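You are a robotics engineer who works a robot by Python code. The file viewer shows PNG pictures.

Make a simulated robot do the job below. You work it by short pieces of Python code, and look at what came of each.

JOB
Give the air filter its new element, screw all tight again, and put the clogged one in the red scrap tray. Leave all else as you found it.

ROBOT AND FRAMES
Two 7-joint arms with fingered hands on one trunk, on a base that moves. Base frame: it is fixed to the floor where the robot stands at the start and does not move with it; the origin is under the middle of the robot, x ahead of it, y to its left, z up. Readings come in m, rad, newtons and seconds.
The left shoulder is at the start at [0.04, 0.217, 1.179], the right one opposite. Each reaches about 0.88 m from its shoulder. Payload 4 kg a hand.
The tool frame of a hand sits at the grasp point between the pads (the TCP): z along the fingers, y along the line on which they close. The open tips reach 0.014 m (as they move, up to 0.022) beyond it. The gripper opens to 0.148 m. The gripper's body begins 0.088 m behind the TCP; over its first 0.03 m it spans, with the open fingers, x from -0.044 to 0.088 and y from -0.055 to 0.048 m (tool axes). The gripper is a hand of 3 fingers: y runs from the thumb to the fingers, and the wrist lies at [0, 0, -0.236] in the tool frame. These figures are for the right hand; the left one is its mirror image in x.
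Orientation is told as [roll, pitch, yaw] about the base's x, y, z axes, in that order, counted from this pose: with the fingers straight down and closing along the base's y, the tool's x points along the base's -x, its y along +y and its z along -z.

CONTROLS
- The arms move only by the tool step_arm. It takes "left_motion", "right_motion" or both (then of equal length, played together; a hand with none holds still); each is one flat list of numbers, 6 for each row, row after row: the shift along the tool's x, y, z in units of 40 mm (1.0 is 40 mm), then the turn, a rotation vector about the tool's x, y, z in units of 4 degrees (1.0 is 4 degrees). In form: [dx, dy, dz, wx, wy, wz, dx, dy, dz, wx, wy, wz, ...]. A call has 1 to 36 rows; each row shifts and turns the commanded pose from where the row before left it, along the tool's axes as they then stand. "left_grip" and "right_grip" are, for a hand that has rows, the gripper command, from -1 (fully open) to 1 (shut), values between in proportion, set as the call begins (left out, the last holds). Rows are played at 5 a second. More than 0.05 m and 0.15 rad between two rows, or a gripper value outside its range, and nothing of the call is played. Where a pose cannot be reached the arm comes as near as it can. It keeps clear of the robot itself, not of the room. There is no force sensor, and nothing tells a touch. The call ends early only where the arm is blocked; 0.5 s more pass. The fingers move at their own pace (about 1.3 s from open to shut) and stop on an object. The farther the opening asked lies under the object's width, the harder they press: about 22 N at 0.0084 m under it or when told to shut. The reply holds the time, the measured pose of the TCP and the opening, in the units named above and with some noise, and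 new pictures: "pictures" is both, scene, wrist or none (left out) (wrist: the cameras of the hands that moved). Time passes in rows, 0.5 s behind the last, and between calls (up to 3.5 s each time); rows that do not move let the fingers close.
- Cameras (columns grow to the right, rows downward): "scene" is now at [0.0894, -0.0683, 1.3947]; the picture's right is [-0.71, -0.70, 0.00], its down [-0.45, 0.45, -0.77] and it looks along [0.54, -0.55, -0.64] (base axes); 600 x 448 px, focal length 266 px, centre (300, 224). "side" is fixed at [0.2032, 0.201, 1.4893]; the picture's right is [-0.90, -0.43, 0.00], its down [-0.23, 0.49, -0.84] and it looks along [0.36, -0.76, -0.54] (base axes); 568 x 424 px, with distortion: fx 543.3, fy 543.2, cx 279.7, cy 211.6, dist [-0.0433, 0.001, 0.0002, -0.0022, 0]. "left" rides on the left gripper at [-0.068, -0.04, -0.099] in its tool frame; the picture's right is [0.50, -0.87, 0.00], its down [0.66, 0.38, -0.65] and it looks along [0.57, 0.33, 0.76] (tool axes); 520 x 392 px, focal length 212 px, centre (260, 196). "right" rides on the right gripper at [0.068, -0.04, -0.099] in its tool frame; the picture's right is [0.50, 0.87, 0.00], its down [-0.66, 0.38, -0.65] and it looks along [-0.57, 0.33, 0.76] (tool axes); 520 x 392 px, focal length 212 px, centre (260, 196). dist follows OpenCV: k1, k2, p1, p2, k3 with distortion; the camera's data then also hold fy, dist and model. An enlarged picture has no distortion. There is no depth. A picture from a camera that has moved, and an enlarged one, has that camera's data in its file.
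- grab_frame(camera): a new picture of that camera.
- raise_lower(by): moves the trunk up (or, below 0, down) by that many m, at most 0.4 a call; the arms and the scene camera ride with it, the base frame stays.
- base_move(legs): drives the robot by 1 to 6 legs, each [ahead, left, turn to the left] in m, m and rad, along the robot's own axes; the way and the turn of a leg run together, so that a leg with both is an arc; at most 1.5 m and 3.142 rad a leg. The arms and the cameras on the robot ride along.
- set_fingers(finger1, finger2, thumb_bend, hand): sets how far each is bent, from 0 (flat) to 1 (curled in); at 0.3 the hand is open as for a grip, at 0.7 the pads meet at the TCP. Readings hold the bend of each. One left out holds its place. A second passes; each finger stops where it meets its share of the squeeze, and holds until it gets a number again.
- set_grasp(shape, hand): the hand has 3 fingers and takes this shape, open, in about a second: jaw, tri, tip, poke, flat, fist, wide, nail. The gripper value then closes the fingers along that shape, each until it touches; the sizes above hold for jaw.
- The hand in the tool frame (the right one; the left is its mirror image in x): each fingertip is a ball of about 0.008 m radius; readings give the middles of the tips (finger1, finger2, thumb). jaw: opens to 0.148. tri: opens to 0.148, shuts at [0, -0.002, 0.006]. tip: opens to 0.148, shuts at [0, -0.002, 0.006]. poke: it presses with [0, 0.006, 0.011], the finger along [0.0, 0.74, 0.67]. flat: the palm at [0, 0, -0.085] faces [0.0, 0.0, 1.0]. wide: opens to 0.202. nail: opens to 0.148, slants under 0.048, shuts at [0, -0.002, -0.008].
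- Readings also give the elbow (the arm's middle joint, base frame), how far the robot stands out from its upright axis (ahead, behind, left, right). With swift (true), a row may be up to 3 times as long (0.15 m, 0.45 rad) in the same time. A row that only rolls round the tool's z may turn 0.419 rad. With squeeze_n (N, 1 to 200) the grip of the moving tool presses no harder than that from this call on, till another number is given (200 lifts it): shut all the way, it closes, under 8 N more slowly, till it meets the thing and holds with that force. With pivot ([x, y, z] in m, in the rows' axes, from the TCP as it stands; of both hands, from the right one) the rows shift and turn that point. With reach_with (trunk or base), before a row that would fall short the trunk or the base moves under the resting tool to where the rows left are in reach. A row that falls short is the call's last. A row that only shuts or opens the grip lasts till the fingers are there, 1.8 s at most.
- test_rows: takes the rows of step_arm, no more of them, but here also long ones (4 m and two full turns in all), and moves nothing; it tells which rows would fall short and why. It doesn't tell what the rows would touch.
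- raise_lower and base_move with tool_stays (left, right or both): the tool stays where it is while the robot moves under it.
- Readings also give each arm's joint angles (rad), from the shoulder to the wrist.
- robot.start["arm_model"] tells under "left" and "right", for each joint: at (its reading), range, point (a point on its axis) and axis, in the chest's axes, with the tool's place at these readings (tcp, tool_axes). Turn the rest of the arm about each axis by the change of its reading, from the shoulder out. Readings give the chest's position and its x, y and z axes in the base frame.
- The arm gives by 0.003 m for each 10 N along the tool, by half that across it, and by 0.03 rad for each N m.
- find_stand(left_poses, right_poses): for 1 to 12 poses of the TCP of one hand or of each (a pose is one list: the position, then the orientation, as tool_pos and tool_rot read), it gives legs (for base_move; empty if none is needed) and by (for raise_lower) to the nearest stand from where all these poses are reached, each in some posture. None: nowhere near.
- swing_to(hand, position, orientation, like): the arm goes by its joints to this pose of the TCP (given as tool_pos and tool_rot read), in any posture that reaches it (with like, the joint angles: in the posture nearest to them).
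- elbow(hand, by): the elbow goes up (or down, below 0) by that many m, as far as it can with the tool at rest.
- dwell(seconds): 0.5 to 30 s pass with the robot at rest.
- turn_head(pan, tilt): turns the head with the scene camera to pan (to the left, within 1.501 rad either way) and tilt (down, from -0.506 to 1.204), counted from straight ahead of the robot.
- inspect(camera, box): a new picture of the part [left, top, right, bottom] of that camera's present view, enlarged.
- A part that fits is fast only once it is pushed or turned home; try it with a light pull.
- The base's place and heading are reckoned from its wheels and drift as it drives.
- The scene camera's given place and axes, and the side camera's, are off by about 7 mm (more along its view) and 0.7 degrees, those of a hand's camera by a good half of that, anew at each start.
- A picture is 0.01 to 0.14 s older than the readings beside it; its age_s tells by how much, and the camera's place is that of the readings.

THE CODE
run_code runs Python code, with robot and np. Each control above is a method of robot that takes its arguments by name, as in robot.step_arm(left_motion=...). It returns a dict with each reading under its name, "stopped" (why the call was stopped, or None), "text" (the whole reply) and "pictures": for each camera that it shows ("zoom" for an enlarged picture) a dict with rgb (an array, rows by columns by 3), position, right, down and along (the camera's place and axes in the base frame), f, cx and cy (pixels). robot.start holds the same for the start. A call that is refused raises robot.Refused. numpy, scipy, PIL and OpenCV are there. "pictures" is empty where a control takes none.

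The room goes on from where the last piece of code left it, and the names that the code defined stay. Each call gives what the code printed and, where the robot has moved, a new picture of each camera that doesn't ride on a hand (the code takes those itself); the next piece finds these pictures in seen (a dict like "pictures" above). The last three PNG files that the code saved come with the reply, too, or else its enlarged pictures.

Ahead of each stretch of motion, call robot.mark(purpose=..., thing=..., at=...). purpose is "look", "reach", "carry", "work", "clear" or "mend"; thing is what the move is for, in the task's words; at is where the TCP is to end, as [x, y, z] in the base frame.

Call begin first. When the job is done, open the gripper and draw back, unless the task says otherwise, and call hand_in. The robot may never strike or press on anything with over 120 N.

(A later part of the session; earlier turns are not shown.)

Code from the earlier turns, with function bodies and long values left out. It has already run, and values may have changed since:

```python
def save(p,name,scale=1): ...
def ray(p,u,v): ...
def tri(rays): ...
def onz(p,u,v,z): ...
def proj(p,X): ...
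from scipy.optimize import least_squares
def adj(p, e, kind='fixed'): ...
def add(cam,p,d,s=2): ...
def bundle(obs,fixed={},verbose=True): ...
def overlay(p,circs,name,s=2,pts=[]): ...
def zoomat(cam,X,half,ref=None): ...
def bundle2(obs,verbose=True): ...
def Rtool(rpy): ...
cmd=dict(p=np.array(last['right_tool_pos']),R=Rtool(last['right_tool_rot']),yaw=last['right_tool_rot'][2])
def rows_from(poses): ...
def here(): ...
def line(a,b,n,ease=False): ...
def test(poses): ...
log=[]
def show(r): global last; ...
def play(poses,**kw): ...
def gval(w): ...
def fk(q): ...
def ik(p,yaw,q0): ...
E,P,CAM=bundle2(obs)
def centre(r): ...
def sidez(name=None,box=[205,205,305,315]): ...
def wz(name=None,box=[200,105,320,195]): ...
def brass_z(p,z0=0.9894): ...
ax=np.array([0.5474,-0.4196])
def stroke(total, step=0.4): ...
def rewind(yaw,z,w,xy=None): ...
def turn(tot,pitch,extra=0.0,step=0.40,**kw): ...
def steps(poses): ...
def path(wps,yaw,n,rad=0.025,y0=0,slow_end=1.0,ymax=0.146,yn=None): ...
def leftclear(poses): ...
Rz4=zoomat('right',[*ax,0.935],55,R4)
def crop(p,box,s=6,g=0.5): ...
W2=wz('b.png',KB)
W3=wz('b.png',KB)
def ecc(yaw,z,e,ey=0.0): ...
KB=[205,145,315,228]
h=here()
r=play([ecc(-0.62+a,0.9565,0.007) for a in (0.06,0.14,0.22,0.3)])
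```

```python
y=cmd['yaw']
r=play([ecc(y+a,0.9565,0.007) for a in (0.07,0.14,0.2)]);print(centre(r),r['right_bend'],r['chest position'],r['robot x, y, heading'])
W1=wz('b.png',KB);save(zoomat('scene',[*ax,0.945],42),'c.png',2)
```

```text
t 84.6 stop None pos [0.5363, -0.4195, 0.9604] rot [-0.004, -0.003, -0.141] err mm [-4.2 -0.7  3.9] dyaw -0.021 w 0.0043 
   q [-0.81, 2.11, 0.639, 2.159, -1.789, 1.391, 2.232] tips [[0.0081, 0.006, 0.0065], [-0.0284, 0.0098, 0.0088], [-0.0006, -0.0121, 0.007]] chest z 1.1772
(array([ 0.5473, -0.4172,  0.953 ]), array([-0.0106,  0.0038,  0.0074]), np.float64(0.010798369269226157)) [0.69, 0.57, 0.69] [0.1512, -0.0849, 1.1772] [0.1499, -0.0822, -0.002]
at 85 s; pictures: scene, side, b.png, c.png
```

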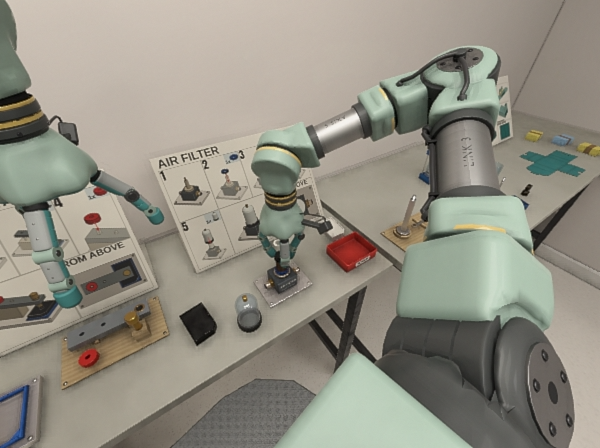

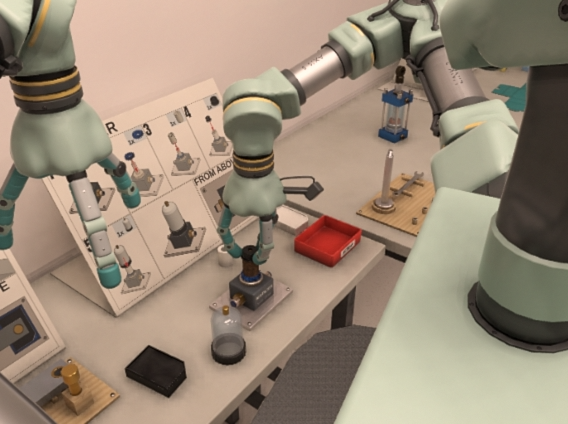

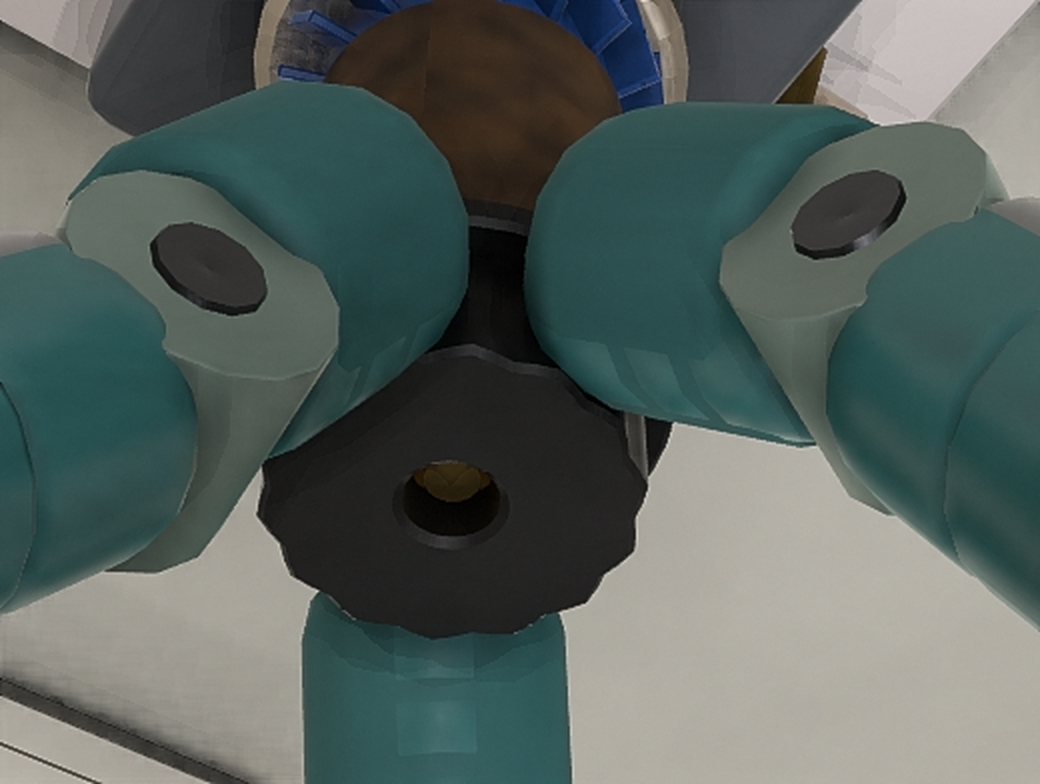

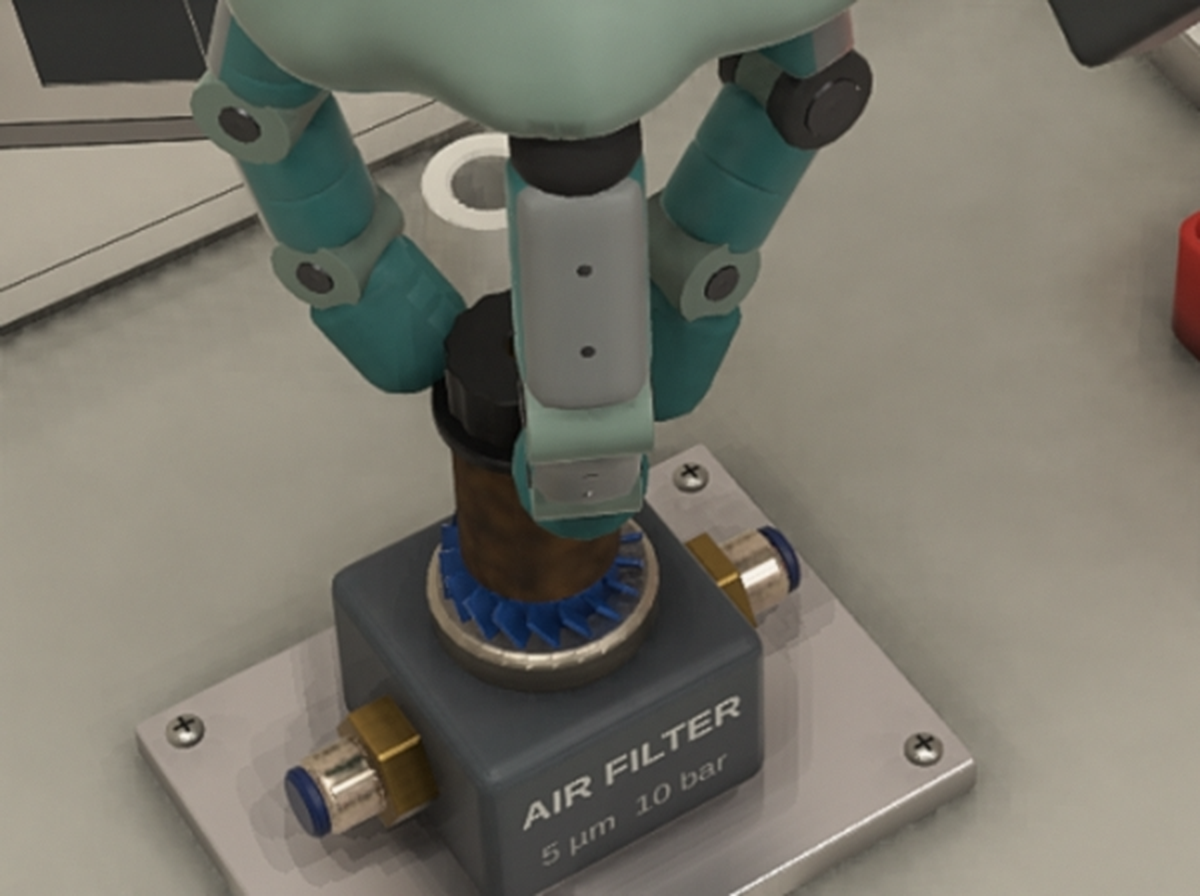

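```python
robot.mark(purpose='mend',thing='black knob on the element',at=[*map(float,ax),0.957])
y=cmd['yaw']
r=play([ecc(y,0.957,0.006),ecc(y+0.1,0.957,0.003),ecc(y+0.2,0.957,0.0)],right_grip=gval(0.046))
r=play([here()],right_grip=1.0);print(centre(r),r['right_bend'])
W0=wz('a.png',KB)
robot.mark(purpose='work',thing='black knob on the element',at=[*map(float,ax),0.957])
h=here()
r=play([h+[0,0,0,-a] for a in (0.06,0.14,0.22,0.3)]);print(centre(r),r['right_bend'])
W1=wz('b.png',KB);save(zoomat('scene',[*ax,0.945],42),'c.png',2)
```

```text
t 85.8 stop None pos [0.5472, -0.4191, 0.9579] rot [-0.001, -0.003, 0.078] err mm [-0.2  0.5  0.9] dyaw -0.002 w 0.055 
   q [-0.815, 2.131, 0.627, 2.135, -1.772, 1.36, 2.014] tips [[0.0298, 0.0174, 0.0053], [-0.0306, 0.0168, 0.006], [0.0008, -0.0347, 0.0048]] chest z 1.1787
t 87.5 stop None pos [0.547, -0.4194, 0.9584] rot [0.001, -0.001, 0.078] err mm [-0.4  0.2  1.4] dyaw -0.002 w 0.0257 
   q [-0.817, 2.135, 0.628, 2.129, -1.766, 1.36, 2.009] tips [[0.0162, 0.0096, 0.0043], [-0.016, 0.0082, 0.0062], [-0.0004, -0.021, 0.0044]] chest z 1.1785
(array([ 0.5466, -0.4212,  0.9534]), array([ 0.0006, -0.0017,  0.005 ]), np.float64(0.011304877124180098)) [0.64, 0.64, 0.62]
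t 88.9 stop None pos [0.5465, -0.4187, 0.96] rot [0.002, -0.002, -0.215] err mm [-0.9  0.9  3. ] dyaw 0.005 w 0.0257 
   q [-0.831, 2.115, 0.66, 2.129, -1.78, 1.388, 2.29] tips [[0.0174, 0.0094, 0.0052], [-0.0142, 0.0112, 0.0047], [0.0008, -0.0196, 0.0042]] chest z 1.1781
(array([ 0.5454, -0.4189,  0.9553]), array([ 0.001 , -0.0005,  0.0047]), np.float64(0.01114473419140128)) [0.65, 0.65, 0.63]
at 89 s; pictures: scene, side, a.png, b.png, c.png
```

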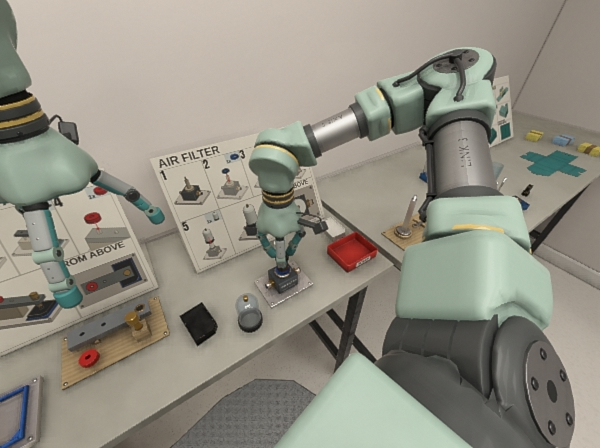

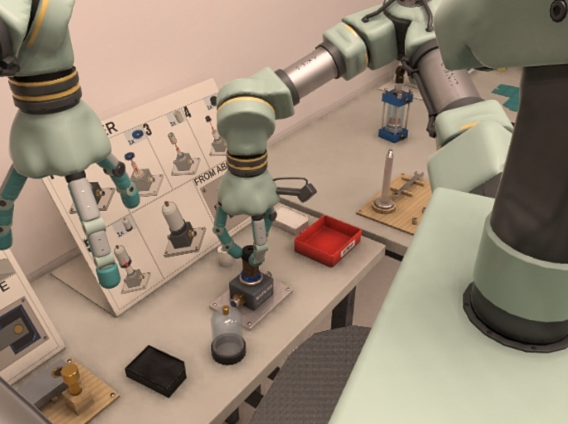

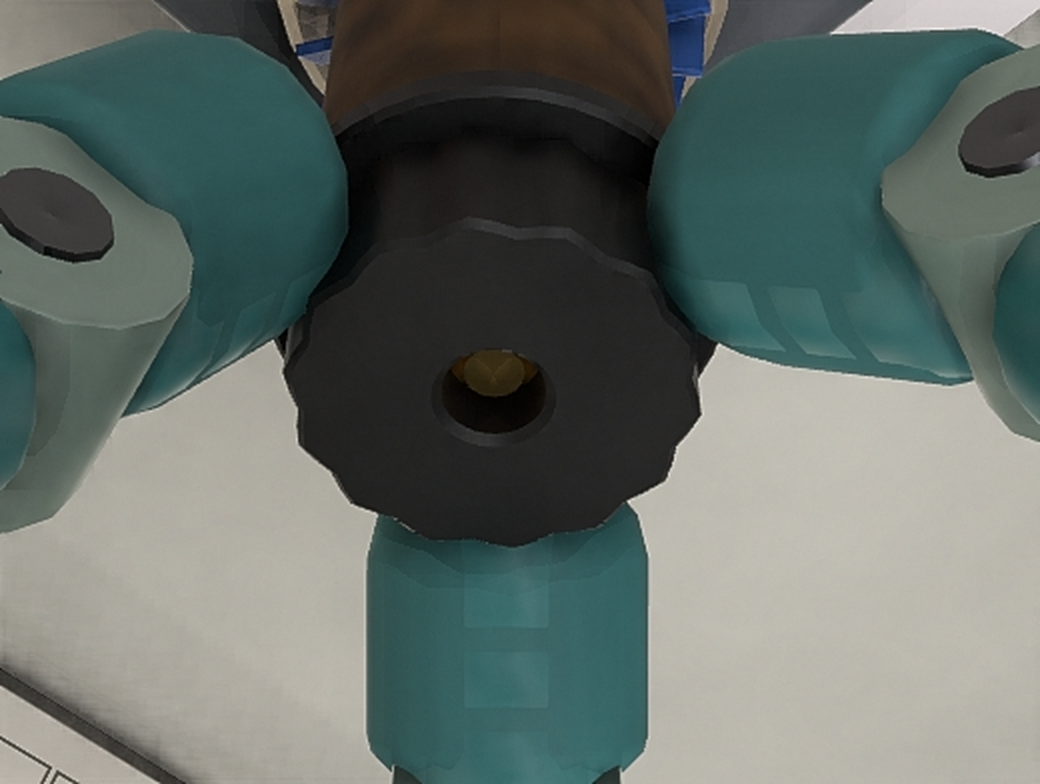

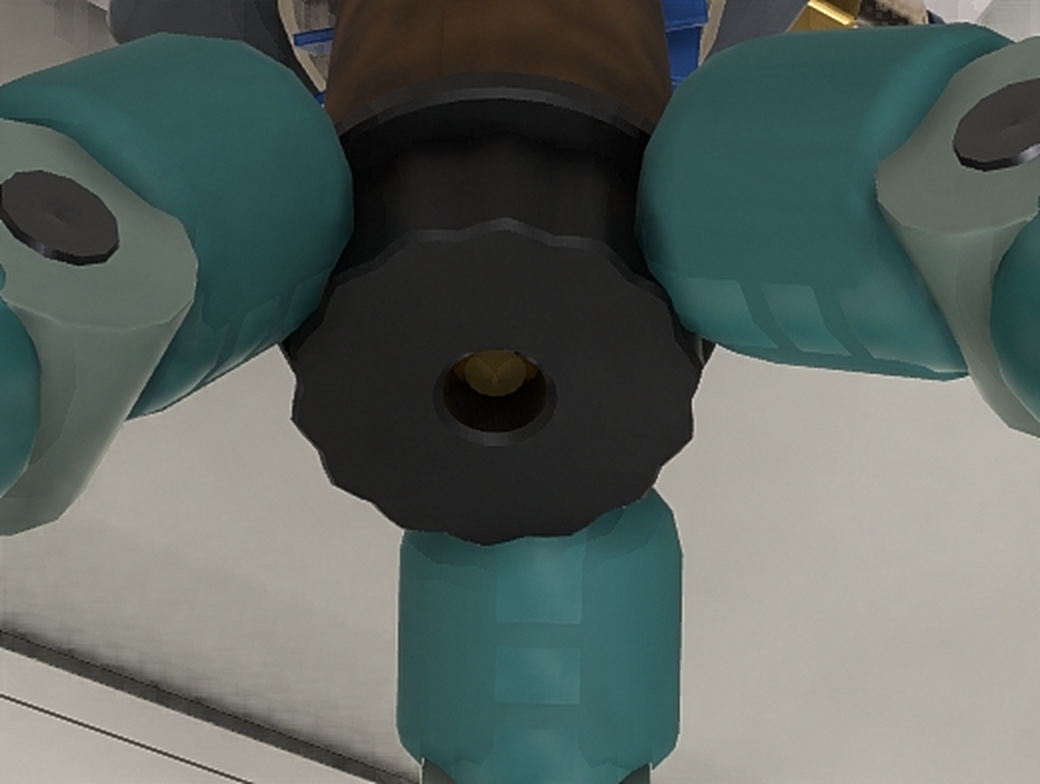

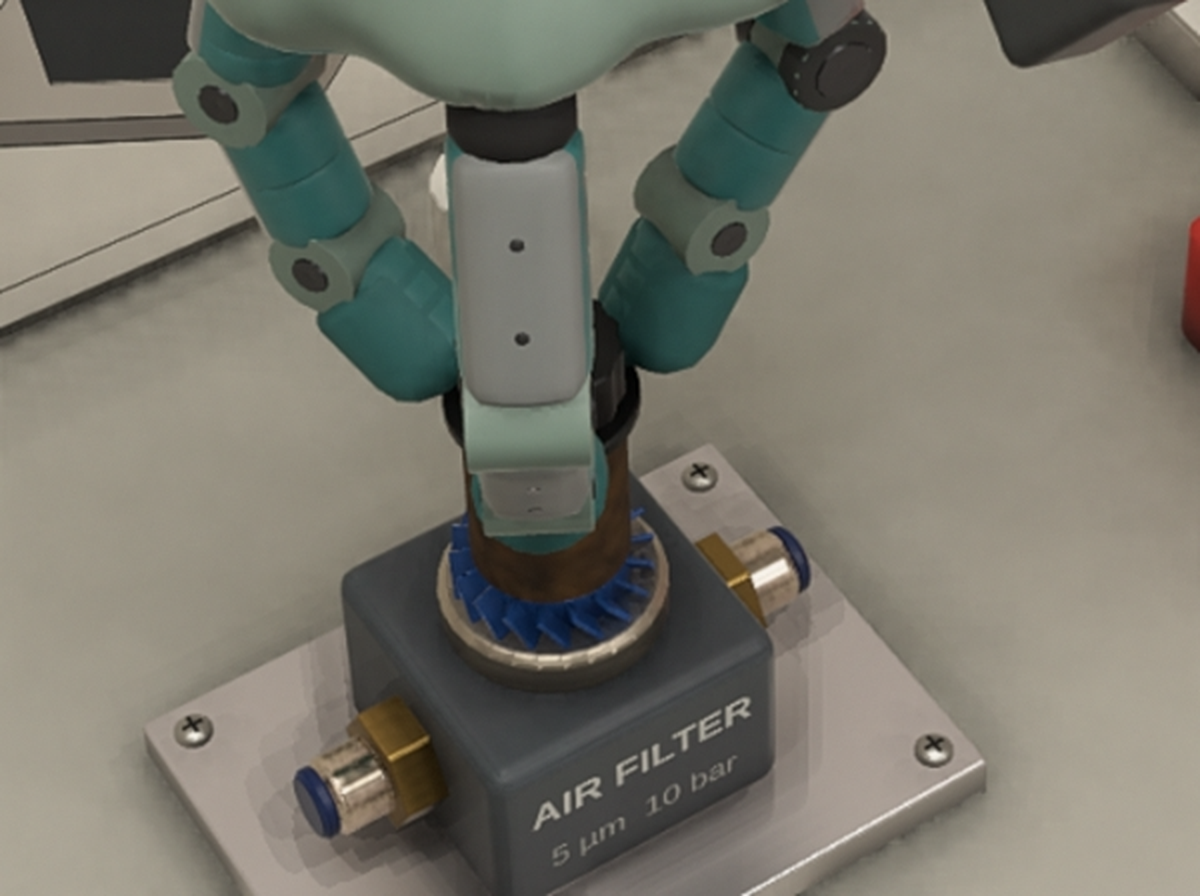

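```python
from scipy.ndimage import map_coordinates
def topview(p,z,c=None,half=0.02,n=400,cam='right'):
    q=CAM(cam,p);c=ax if c is None else c
    g=np.linspace(-half,half,n);X,Y=np.meshgrid(g,g)
    W=np.stack([c[0]-Y,c[1]-X,0*X+z],-1);uv=proj(q,W.reshape(-1,3))-0.5
    im=np.stack([map_coordinates(p['rgb'][...,k].astype(float),[uv[:,1],uv[:,0]],order=1) for k in range(3)],-1).reshape(n,n,3)
    return (255*(im/255)**0.6).astype(np.uint8)
def knob_phase(p,z=0.959):
    im=topview(p,z).astype(float);n=400;s=0.04/399
    dark=(im.max(-1)<125)&(im[...,1]-im[...,0]<10)
    q=CAM('right',p);d=ax-q['position'][:2];a0=np.arctan2(d[1],d[0])
    A=a0+np.linspace(-1.25,1.25,250);rr=np.linspace(0.008,0.018,200);pts=[]
    for a in A:
        v=map_coordinates(dark.astype(float),[199.5-rr*np.cos(a)/s,199.5-rr*np.sin(a)/s],order=1)
        pts.append(rr[0]+(v>0.5).sum()*(rr[1]-rr[0]))
    pts=np.array(pts);xy=np.c_[pts*np.cos(A),pts*np.sin(A)]
    def res(x):
        d=xy-x[:2];a=np.arctan2(d[:,1],d[:,0]);return (np.linalg.norm(d,axis=1)-x[2]-x[3]*np.cos(14*a)-x[4]*np.sin(14*a))*1000
    f=least_squares(res,[0,0,0.0127,0,0],loss='soft_l1',f_scale=0.1);x=f.x
    return round(np.arctan2(x[4],x[3])/14,3),np.round(x[:3]*1000,2),round(np.hypot(x[3],x[4])*1000,2)
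for nme,p in (('start',Rz4),('W2',W2),('W3',W3),('after ecc',W0),('after cw',W1)): print(nme,knob_phase(p))
save(np.hstack([topview(p,0.959) for p in (Rz4,W0,W1)]),'a.png')
```

```text
start (np.float64(-0.207), array([-0.2 , -0.25, 12.98]), np.float64(0.32))
W2 (np.float64(-0.187), array([ 0.  ,  0.26, 13.  ]), np.float64(0.3))
W3 (np.float64(-0.194), array([ 1.07,  0.49, 13.  ]), np.float64(0.32))
after ecc (np.float64(-0.196), array([-0.64, -0.32, 12.9 ]), np.float64(0.32))
after cw (np.float64(-0.195), array([ 0.68,  0.31, 13.17]), np.float64(0.33))
at 89 s; pictures: a.png
```

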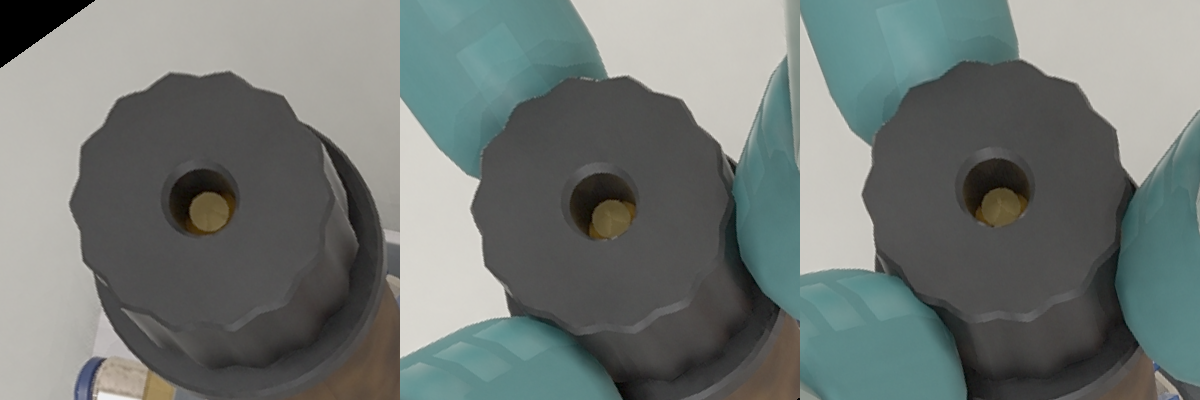

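```python
robot.mark(purpose='mend',thing='black knob on the element',at=[*map(float,ax),0.957])
h=here()
r=play([h+[0,0,0,0.07],h+[0,0,0,0.14],h+[0,0,0,0.14],h+[0,0,0,0.14]],right_grip=1.0,squeeze_n=60);print(centre(r),r['right_bend'])
print(r['text'])
W1=wz('b.png',KB)
for hh,rr in log: print(rr['t'],rr['right_grip_width'],np.round(centre(rr)[2],4),rr['right_bend'],np.round(np.array(rr['right_fingertips'])[:,2],4))
```

```text
t 90.3 stop None pos [0.5467, -0.4184, 0.9604] rot [0.007, -0.003, -0.086] err mm [-0.7  1.2  3.4] dyaw -0.006 w 0.0246 
   q [-0.824, 2.117, 0.648, 2.126, -1.77, 1.377, 2.157] tips [[0.0144, 0.0111, 0.0044], [-0.0149, 0.0078, 0.0042], [-0.0002, -0.0188, 0.005]] chest z 1.1781
(array([ 0.5457, -0.4191,  0.9559]), array([ 0.0009, -0.0008,  0.0045]), np.float64(0.010007899660415476)) [0.65, 0.66, 0.63]
t: 90.3
left_tool_pos: [0.597, -0.1402, 1.1534]
left_tool_rot: [0.002, 0.002, -0.001]
left_grip_width: 0.1479
left_shape: jaw
left_bend: [0.3, 0.3, 0.3]
left_fingertips: [[-0.0705, 0.0413, 0.0056], [0.0708, 0.0411, 0.0057], [0.0005, -0.0815, 0.0054]]
left_joint angles: [2.03, 0.059, -1.531, 1.41, -1.848, 2.105, -0.901]
left_elbow: [0.5167, 0.1236, 1.3426]
right_tool_pos: [0.5467, -0.4184, 0.9604]
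right_tool_rot: [0.007, -0.003, -0.086]
right_grip_width: 0.0246
right_shape: jaw
right_bend: [0.65, 0.66, 0.63]
right_fingertips: [[0.0144, 0.0111, 0.0044], [-0.0149, 0.0078, 0.0042], [-0.0002, -0.0188, 0.005]]
right_joint angles: [-0.824, 2.117, 0.648, 2.126, -1.77, 1.377, 2.157]
right_elbow: [0.3559, -0.6007, 1.303]
right joints allow a turn about the tool's z of: [0.873, -5.061]
trunk travel left (down, up): [-0.35, 0.156]
robot x, y, heading: [0.15, -0.0821, -0.002]
stands out: [0.543, 0.276, 0.279, 0.601]
chest position: [0.1534, -0.084, 1.1781]
chest axes: [[1.0, 0.0006, -0.0041], [-0.0006, 1.0, 0.0011], [0.0041, -0.0011, 1.0]]
head pan, tilt: [-0.791, 0.688]
5.4 0.0854 0.0423 [0.47, 0.47, 0.47] [0.0061 0.0065 0.0059]
6.8 0.0854 0.0423 [0.47, 0.47, 0.47] [0.0061 0.0065 0.0059]
9.0 0.0409 0.0205 [0.59, 0.59, 0.59] [0.0057 0.0055 0.0056]
11.6 0.0414 0.0201 [0.59, 0.59, 0.59] [0.0045 0.0062 0.0056]
14.4 0.0413 0.0204 [0.59, 0.59, 0.59] [0.0054 0.0062 0.0056]
19.6 0.0631 0.0321 [0.53, 0.53, 0.53] [0.0062 0.0062 0.0063]
21.0 0.0416 0.0198 [0.59, 0.59, 0.59] [0.0053 0.0053 0.0061]
24.5 0.0408 0.02 [0.6, 0.59, 0.59] [0.0053 0.0058 0.0061]
29.0 0.0632 0.0314 [0.53, 0.53, 0.53] [0.0059 0.0059 0.0069]
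30.9 0.0417 0.0196 [0.59, 0.6, 0.59] [0.0051 0.0063 0.0044]
34.4 0.0415 0.0202 [0.59, 0.6, 0.59] [0.0047 0.0053 0.0056]
39.6 0.0642 0.0315 [0.53, 0.53, 0.53] [0.0061 0.0065 0.0055]
41.0 0.0437 0.0206 [0.59, 0.59, 0.57] [0.0052 0.0063 0.005 ]
44.5 0.043 0.0205 [0.6, 0.6, 0.58] [0.0052 0.0065 0.0048]
45.3 0.043 0.0205 [0.6, 0.6, 0.58] [0.0052 0.0065 0.0048]
49.4 0.0431 0.0199 [0.6, 0.6, 0.58] [0.0052 0.0048 0.0048]
50.6 0.0611 0.031 [0.54, 0.53, 0.53] [0.0061 0.0062 0.0062]
54.7 0.0609 0.0308 [0.54, 0.53, 0.54] [0.006  0.0062 0.0062]
56.2 0.0428 0.0224 [0.58, 0.58, 0.58] [0.0062 0.0062 0.006 ]
57.6 0.0218 0.0104 [0.65, 0.65, 0.64] [0.0053 0.0048 0.0065]
61.4 0.0075 -0.0015 [0.77, 0.73, 0.68] [-0.0029  0.0014  0.0036]
67.2 0.0455 0.0216 [0.58, 0.58, 0.58] [0.0052 0.006  0.0058]
70.7 0.0464 0.0236 [0.57, 0.58, 0.57] [0.0068 0.006  0.0066]
72.5 0.0266 0.0105 [0.65, 0.66, 0.63] [0.0042 0.0039 0.0053]
73.6 0.0261 0.0093 [0.66, 0.66, 0.63] [0.0042 0.0038 0.0046]
74.5 0.0262 0.0096 [0.66, 0.65, 0.63] [0.0043 0.0043 0.0046]
75.2 0.0263 0.0089 [0.67, 0.66, 0.63] [0.0024 0.0044 0.0046]
76.6 0.0517 0.0249 [0.56, 0.56, 0.56] [0.0061 0.0056 0.0051]
78.2 0.0253 0.0131 [0.66, 0.61, 0.63] [0.0054 0.0054 0.007 ]
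79.6 0.0231 0.0096 [0.68, 0.64, 0.64] [0.0036 0.0042 0.0058]
81.1 0.0539 0.0272 [0.55, 0.55, 0.56] [0.0058 0.0063 0.0055]
82.4 0.0088 0.0114 [0.66, 0.58, 0.68] [0.0075 0.0093 0.0072]
83.6 0.0071 0.011 [0.68, 0.58, 0.69] [0.0071 0.0083 0.0069]
84.6 0.0043 0.0108 [0.69, 0.57, 0.69] [0.0065 0.0088 0.007 ]
85.8 0.055 0.0267 [0.56, 0.55, 0.55] [0.0053 0.006  0.0048]
87.5 0.0257 0.0113 [0.64, 0.64, 0.62] [0.0043 0.0062 0.0044]
88.9 0.0257 0.0111 [0.65, 0.65, 0.63] [0.0052 0.0047 0.0042]
90.3 0.0246 0.01 [0.65, 0.66, 0.63] [0.0044 0.0042 0.005 ]
at 90 s; pictures: scene, side, b.png
```

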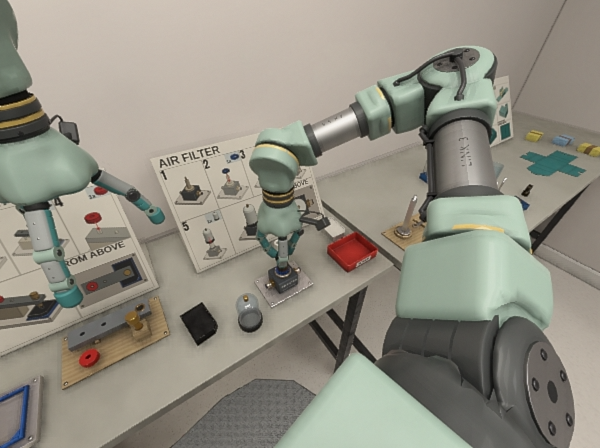

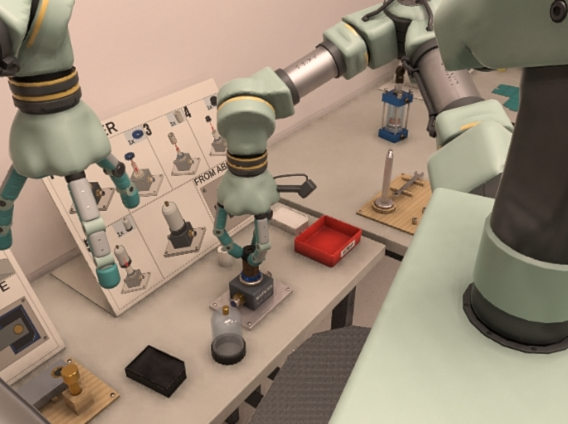

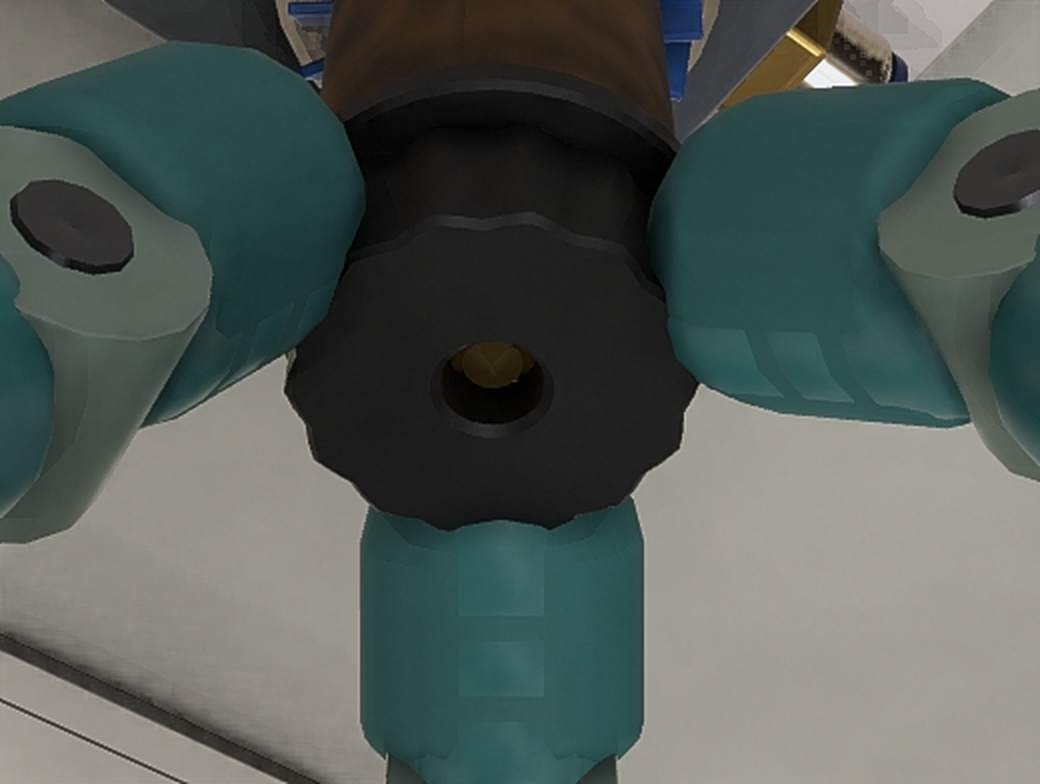

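```python
def rep(r):
    R=Rtool(r['right_tool_rot']);d=R.T@(np.array(r['right_tool_pos'])-cmd['p']);c=centre(r)
    print('   tool-frame give mm',np.round(d*1000,1),'knob in tool',np.round(c[1]*1000,1),'r',round(c[2]*1000,1),'z_t',round(c[0][2],4),'bend',r['right_bend'],'chest',r['chest position'])
robot.mark(purpose='mend',thing='black knob on the element',at=[*map(float,ax),0.952])
h=here()
r=play([h+[0,0,0.001,-0.1]]+line(h+[0,0,0.001,-0.1],ecc(-0.62,0.9545,0.005),3),right_grip=gval(0.05),squeeze_n=200);rep(r)
r=play([here()],right_grip=1.0);rep(r)
r=play([ecc(-0.62,0.953,0.005,0.0025),ecc(-0.62,0.952,0.005,0.005)]);rep(r)
r=play([ecc(-0.62,0.952,0.005,0.0),ecc(-0.62,0.952,0.005,-0.004)]);rep(r)
W0=wz('a.png',KB)
```

```text
t 91.7 stop None pos [0.5424, -0.417, 0.9569] rot [0.002, 0.001, -0.624] err mm [-0.9 -0.3  2.4] dyaw -0.004 w 0.049 
   q [-0.859, 2.1, 0.689, 2.147, -1.81, 1.407, 2.712] tips [[0.0282, 0.0174, 0.0056], [-0.0285, 0.0172, 0.0057], [0.0001, -0.033, 0.0061]] chest z 1.1796
   tool-frame give mm [ 0.6 -0.8 -2.4] knob in tool [-0.1  0.1  5.8] r 25.1 z_t 0.9511 bend [0.57, 0.56, 0.57] chest [0.1542, -0.0847, 1.1796]
t 93.3 stop None pos [0.5429, -0.4167, 0.9574] rot [0.002, 0.003, -0.619] err mm [-0.4 -0.   2.9] dyaw 0.001 w 0.0276 
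   q [-0.859, 2.1, 0.689, 2.147, -1.808, 1.407, 2.71] tips [[0.013, 0.0068, 0.0062], [-0.0217, 0.0133, 0.0067], [-0.0004, -0.0216, 0.0053]] chest z 1.1796
   tool-frame give mm [ 0.4 -0.2 -2.9] knob in tool [-6.5 -1.4  6.1] r 13.1 z_t 0.9513 bend [0.66, 0.61, 0.62] chest [0.1542, -0.0843, 1.1796]
t 94.2 stop None pos [0.5448, -0.4151, 0.959] rot [-0.001, 0.0, -0.623] err mm [-1.4 -2.5  7. ] dyaw -0.003 w 0.0281 
   q [-0.869, 2.119, 0.696, 2.136, -1.801, 1.403, 2.719] tips [[0.0127, 0.0051, 0.0026], [-0.0207, 0.0101, 0.0041], [-0.0004, -0.0216, 0.0053]] chest z 1.1799
   tool-frame give mm [-0.3 -2.9 -7. ] knob in tool [-5.5 -2.5  4. ] r 11.7 z_t 0.955 bend [0.69, 0.63, 0.62] chest [0.1516, -0.0851, 1.1799]
t 95.1 stop None pos [0.5418, -0.4176, 0.9578] rot [0.009, -0.002, -0.618] err mm [0.8 2.4 5.8] dyaw 0.002 w 0.0277 
   q [-0.853, 2.093, 0.686, 2.145, -1.808, 1.405, 2.704] tips [[0.0118, 0.0068, 0.0044], [-0.0199, 0.0118, 0.004], [-0.0006, -0.0172, 0.0043]] chest z 1.1785
   tool-frame give mm [ 0.7  2.4 -5.8] knob in tool [-5.4  0.5  4.2] r 10.4 z_t 0.9536 bend [0.68, 0.62, 0.63] chest [0.1528, -0.0836, 1.1785]
at 95 s; pictures: scene, side, a.png
```

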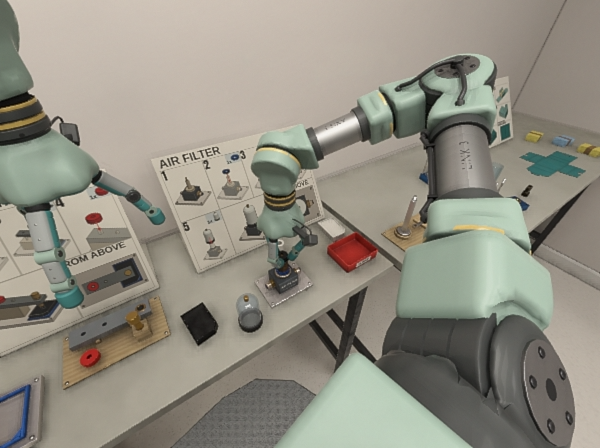

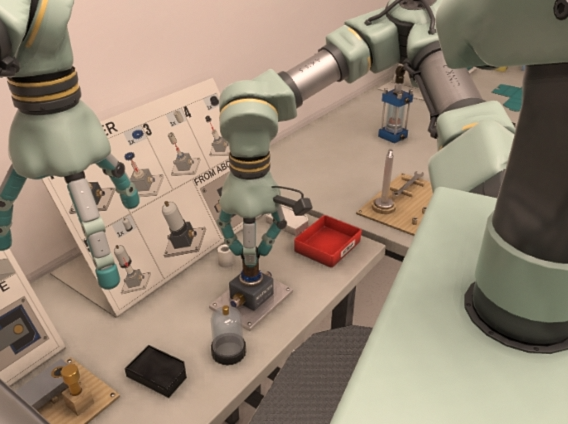

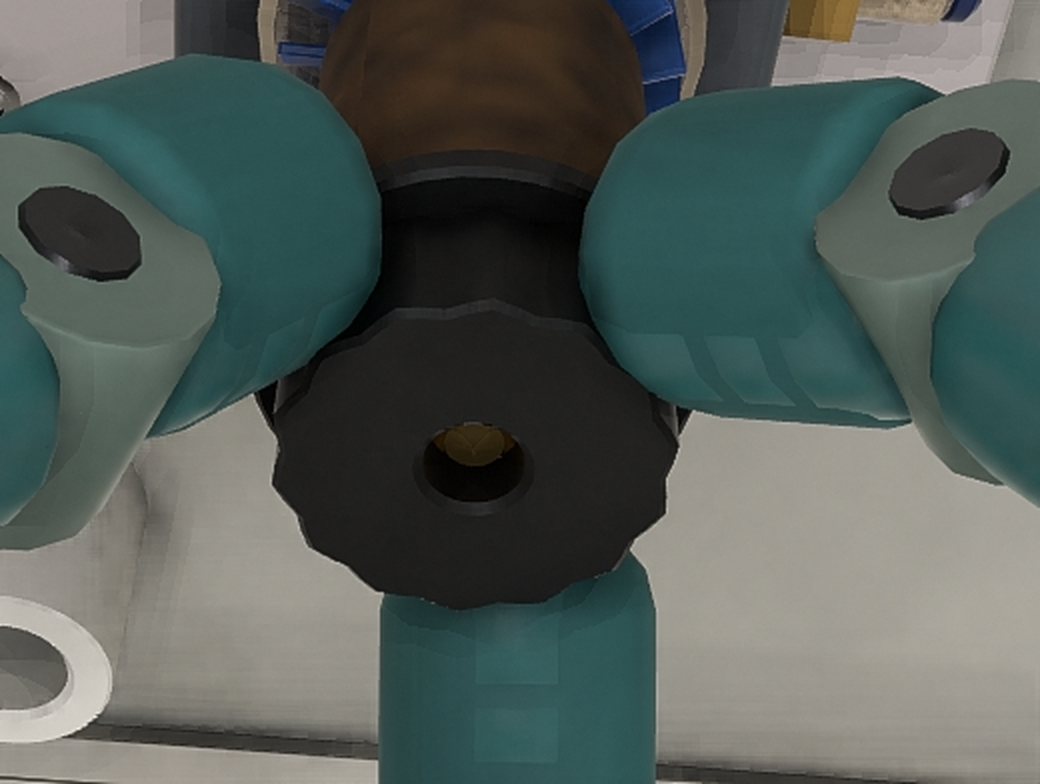

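```python
robot.mark(purpose='work',thing='black knob on the element',at=[*map(float,ax),0.953])
r=play([ecc(-0.62+a,0.953,0.005,ey) for a,ey in ((0.07,-0.001),(0.16,0.001),(0.26,0.002),(0.36,0.002))]);rep(r)
W1=wz('b.png',KB);print(knob_phase(W1))
```

```text
t 96.4 stop None pos [0.5421, -0.4173, 0.9587] rot [0.002, -0.007, -0.27] err mm [-1.  -0.9  5.7] dyaw -0.01 w 0.0292 
   q [-0.833, 2.117, 0.653, 2.15, -1.794, 1.375, 2.372] tips [[0.011, 0.0077, 0.0023], [-0.02, 0.0111, 0.0044], [-0.0005, -0.0198, 0.0042]] chest z 1.1798
   tool-frame give mm [ 0.7 -1.1 -5.7] knob in tool [-5.7 -1.5  3.6] r 11.0 z_t 0.9551 bend [0.68, 0.63, 0.62] chest [0.1525, -0.0841, 1.1798]
(np.float64(-0.187), array([-0.5 ,  0.01, 12.9 ]), np.float64(0.31))
at 96 s; pictures: scene, side, b.png
```

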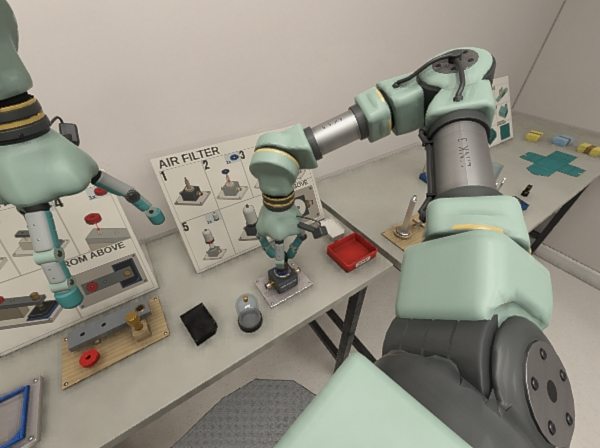

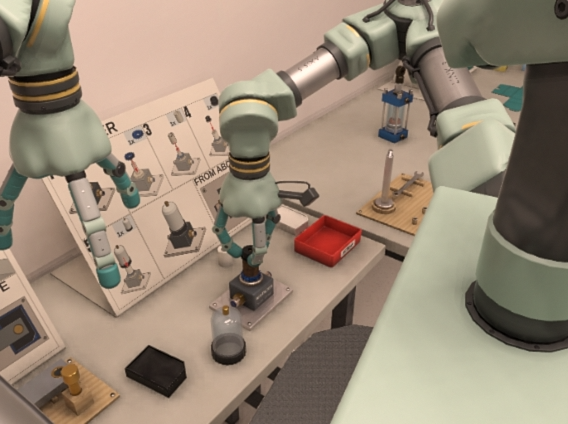

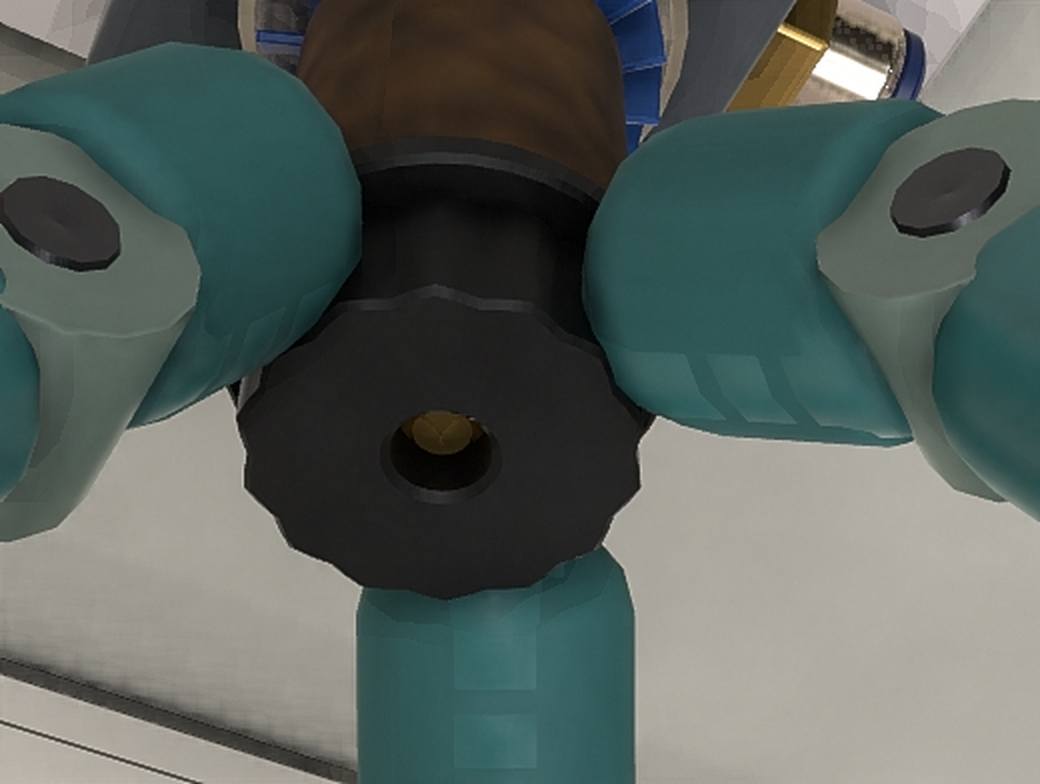

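```python
r=play([here()],right_grip=1.0);rep(r)
W1=wz('b.png',KB);print(knob_phase(W1))
```

```text
t 96.8 stop None pos [0.542, -0.4172, 0.9586] rot [0.002, -0.007, -0.269] err mm [-1.1 -0.8  5.6] dyaw -0.009 w 0.0291 
   q [-0.833, 2.117, 0.653, 2.15, -1.794, 1.375, 2.37] tips [[0.011, 0.0077, 0.0023], [-0.0191, 0.0115, 0.0044], [-0.0005, -0.0198, 0.0042]] chest z 1.1798
   tool-frame give mm [ 0.8 -1.1 -5.6] knob in tool [-5.5 -1.6  3.6] r 10.9 z_t 0.955 bend [0.68, 0.63, 0.62] chest [0.1524, -0.084, 1.1798]
(np.float64(-0.185), array([-0.26, -0.09, 12.89]), np.float64(0.3))
at 97 s; pictures: scene, side, b.png
```

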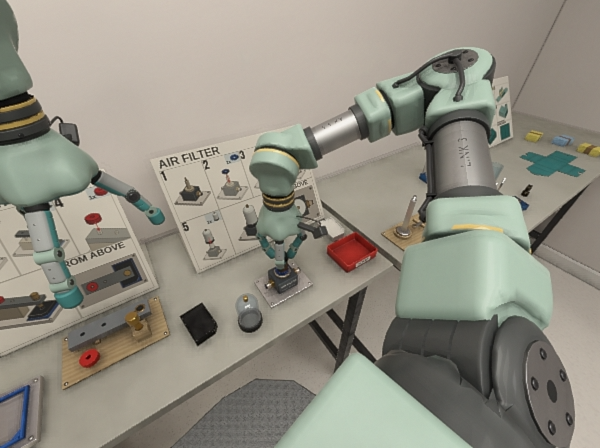

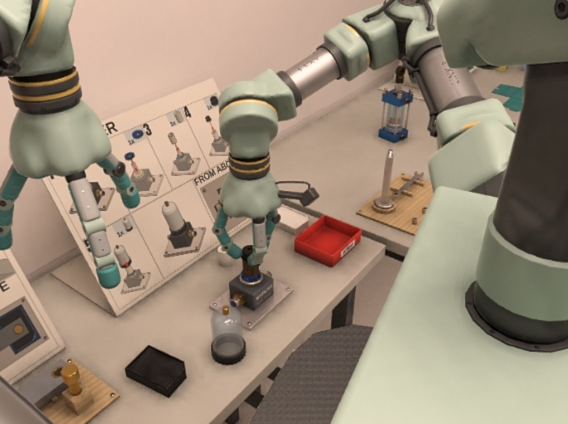

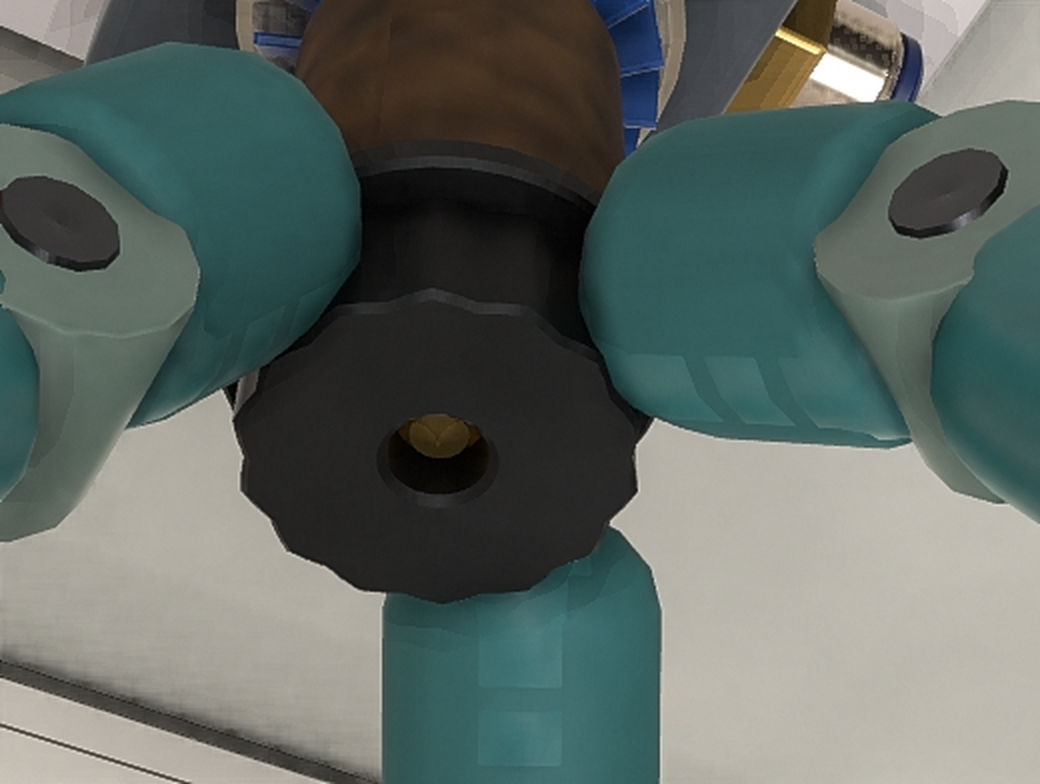

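```python
B1=robot.inspect(camera='side',box=[185,300,270,370])['pictures']['zoom']
B2=zoomat('scene',[0.524,-0.3005,0.895],50)
bx=np.array([0.524,-0.3005])
circs=[(bx,0.8515,0.0265),(bx,0.867,0.0265),(bx,0.895,0.023),(bx,0.92,0.023)]
overlay(CAM('side',B1),circs,'a.png',2,[[*bx,0.9444]]);overlay(CAM('scene',B2),circs,'b.png',2,[[*bx,0.9444]])
save(robot.inspect(camera='right',box=[215,125,305,193])['pictures']['zoom'],'c.png',2)
```

```text
at 97 s; pictures: a.png, b.png, c.png
```

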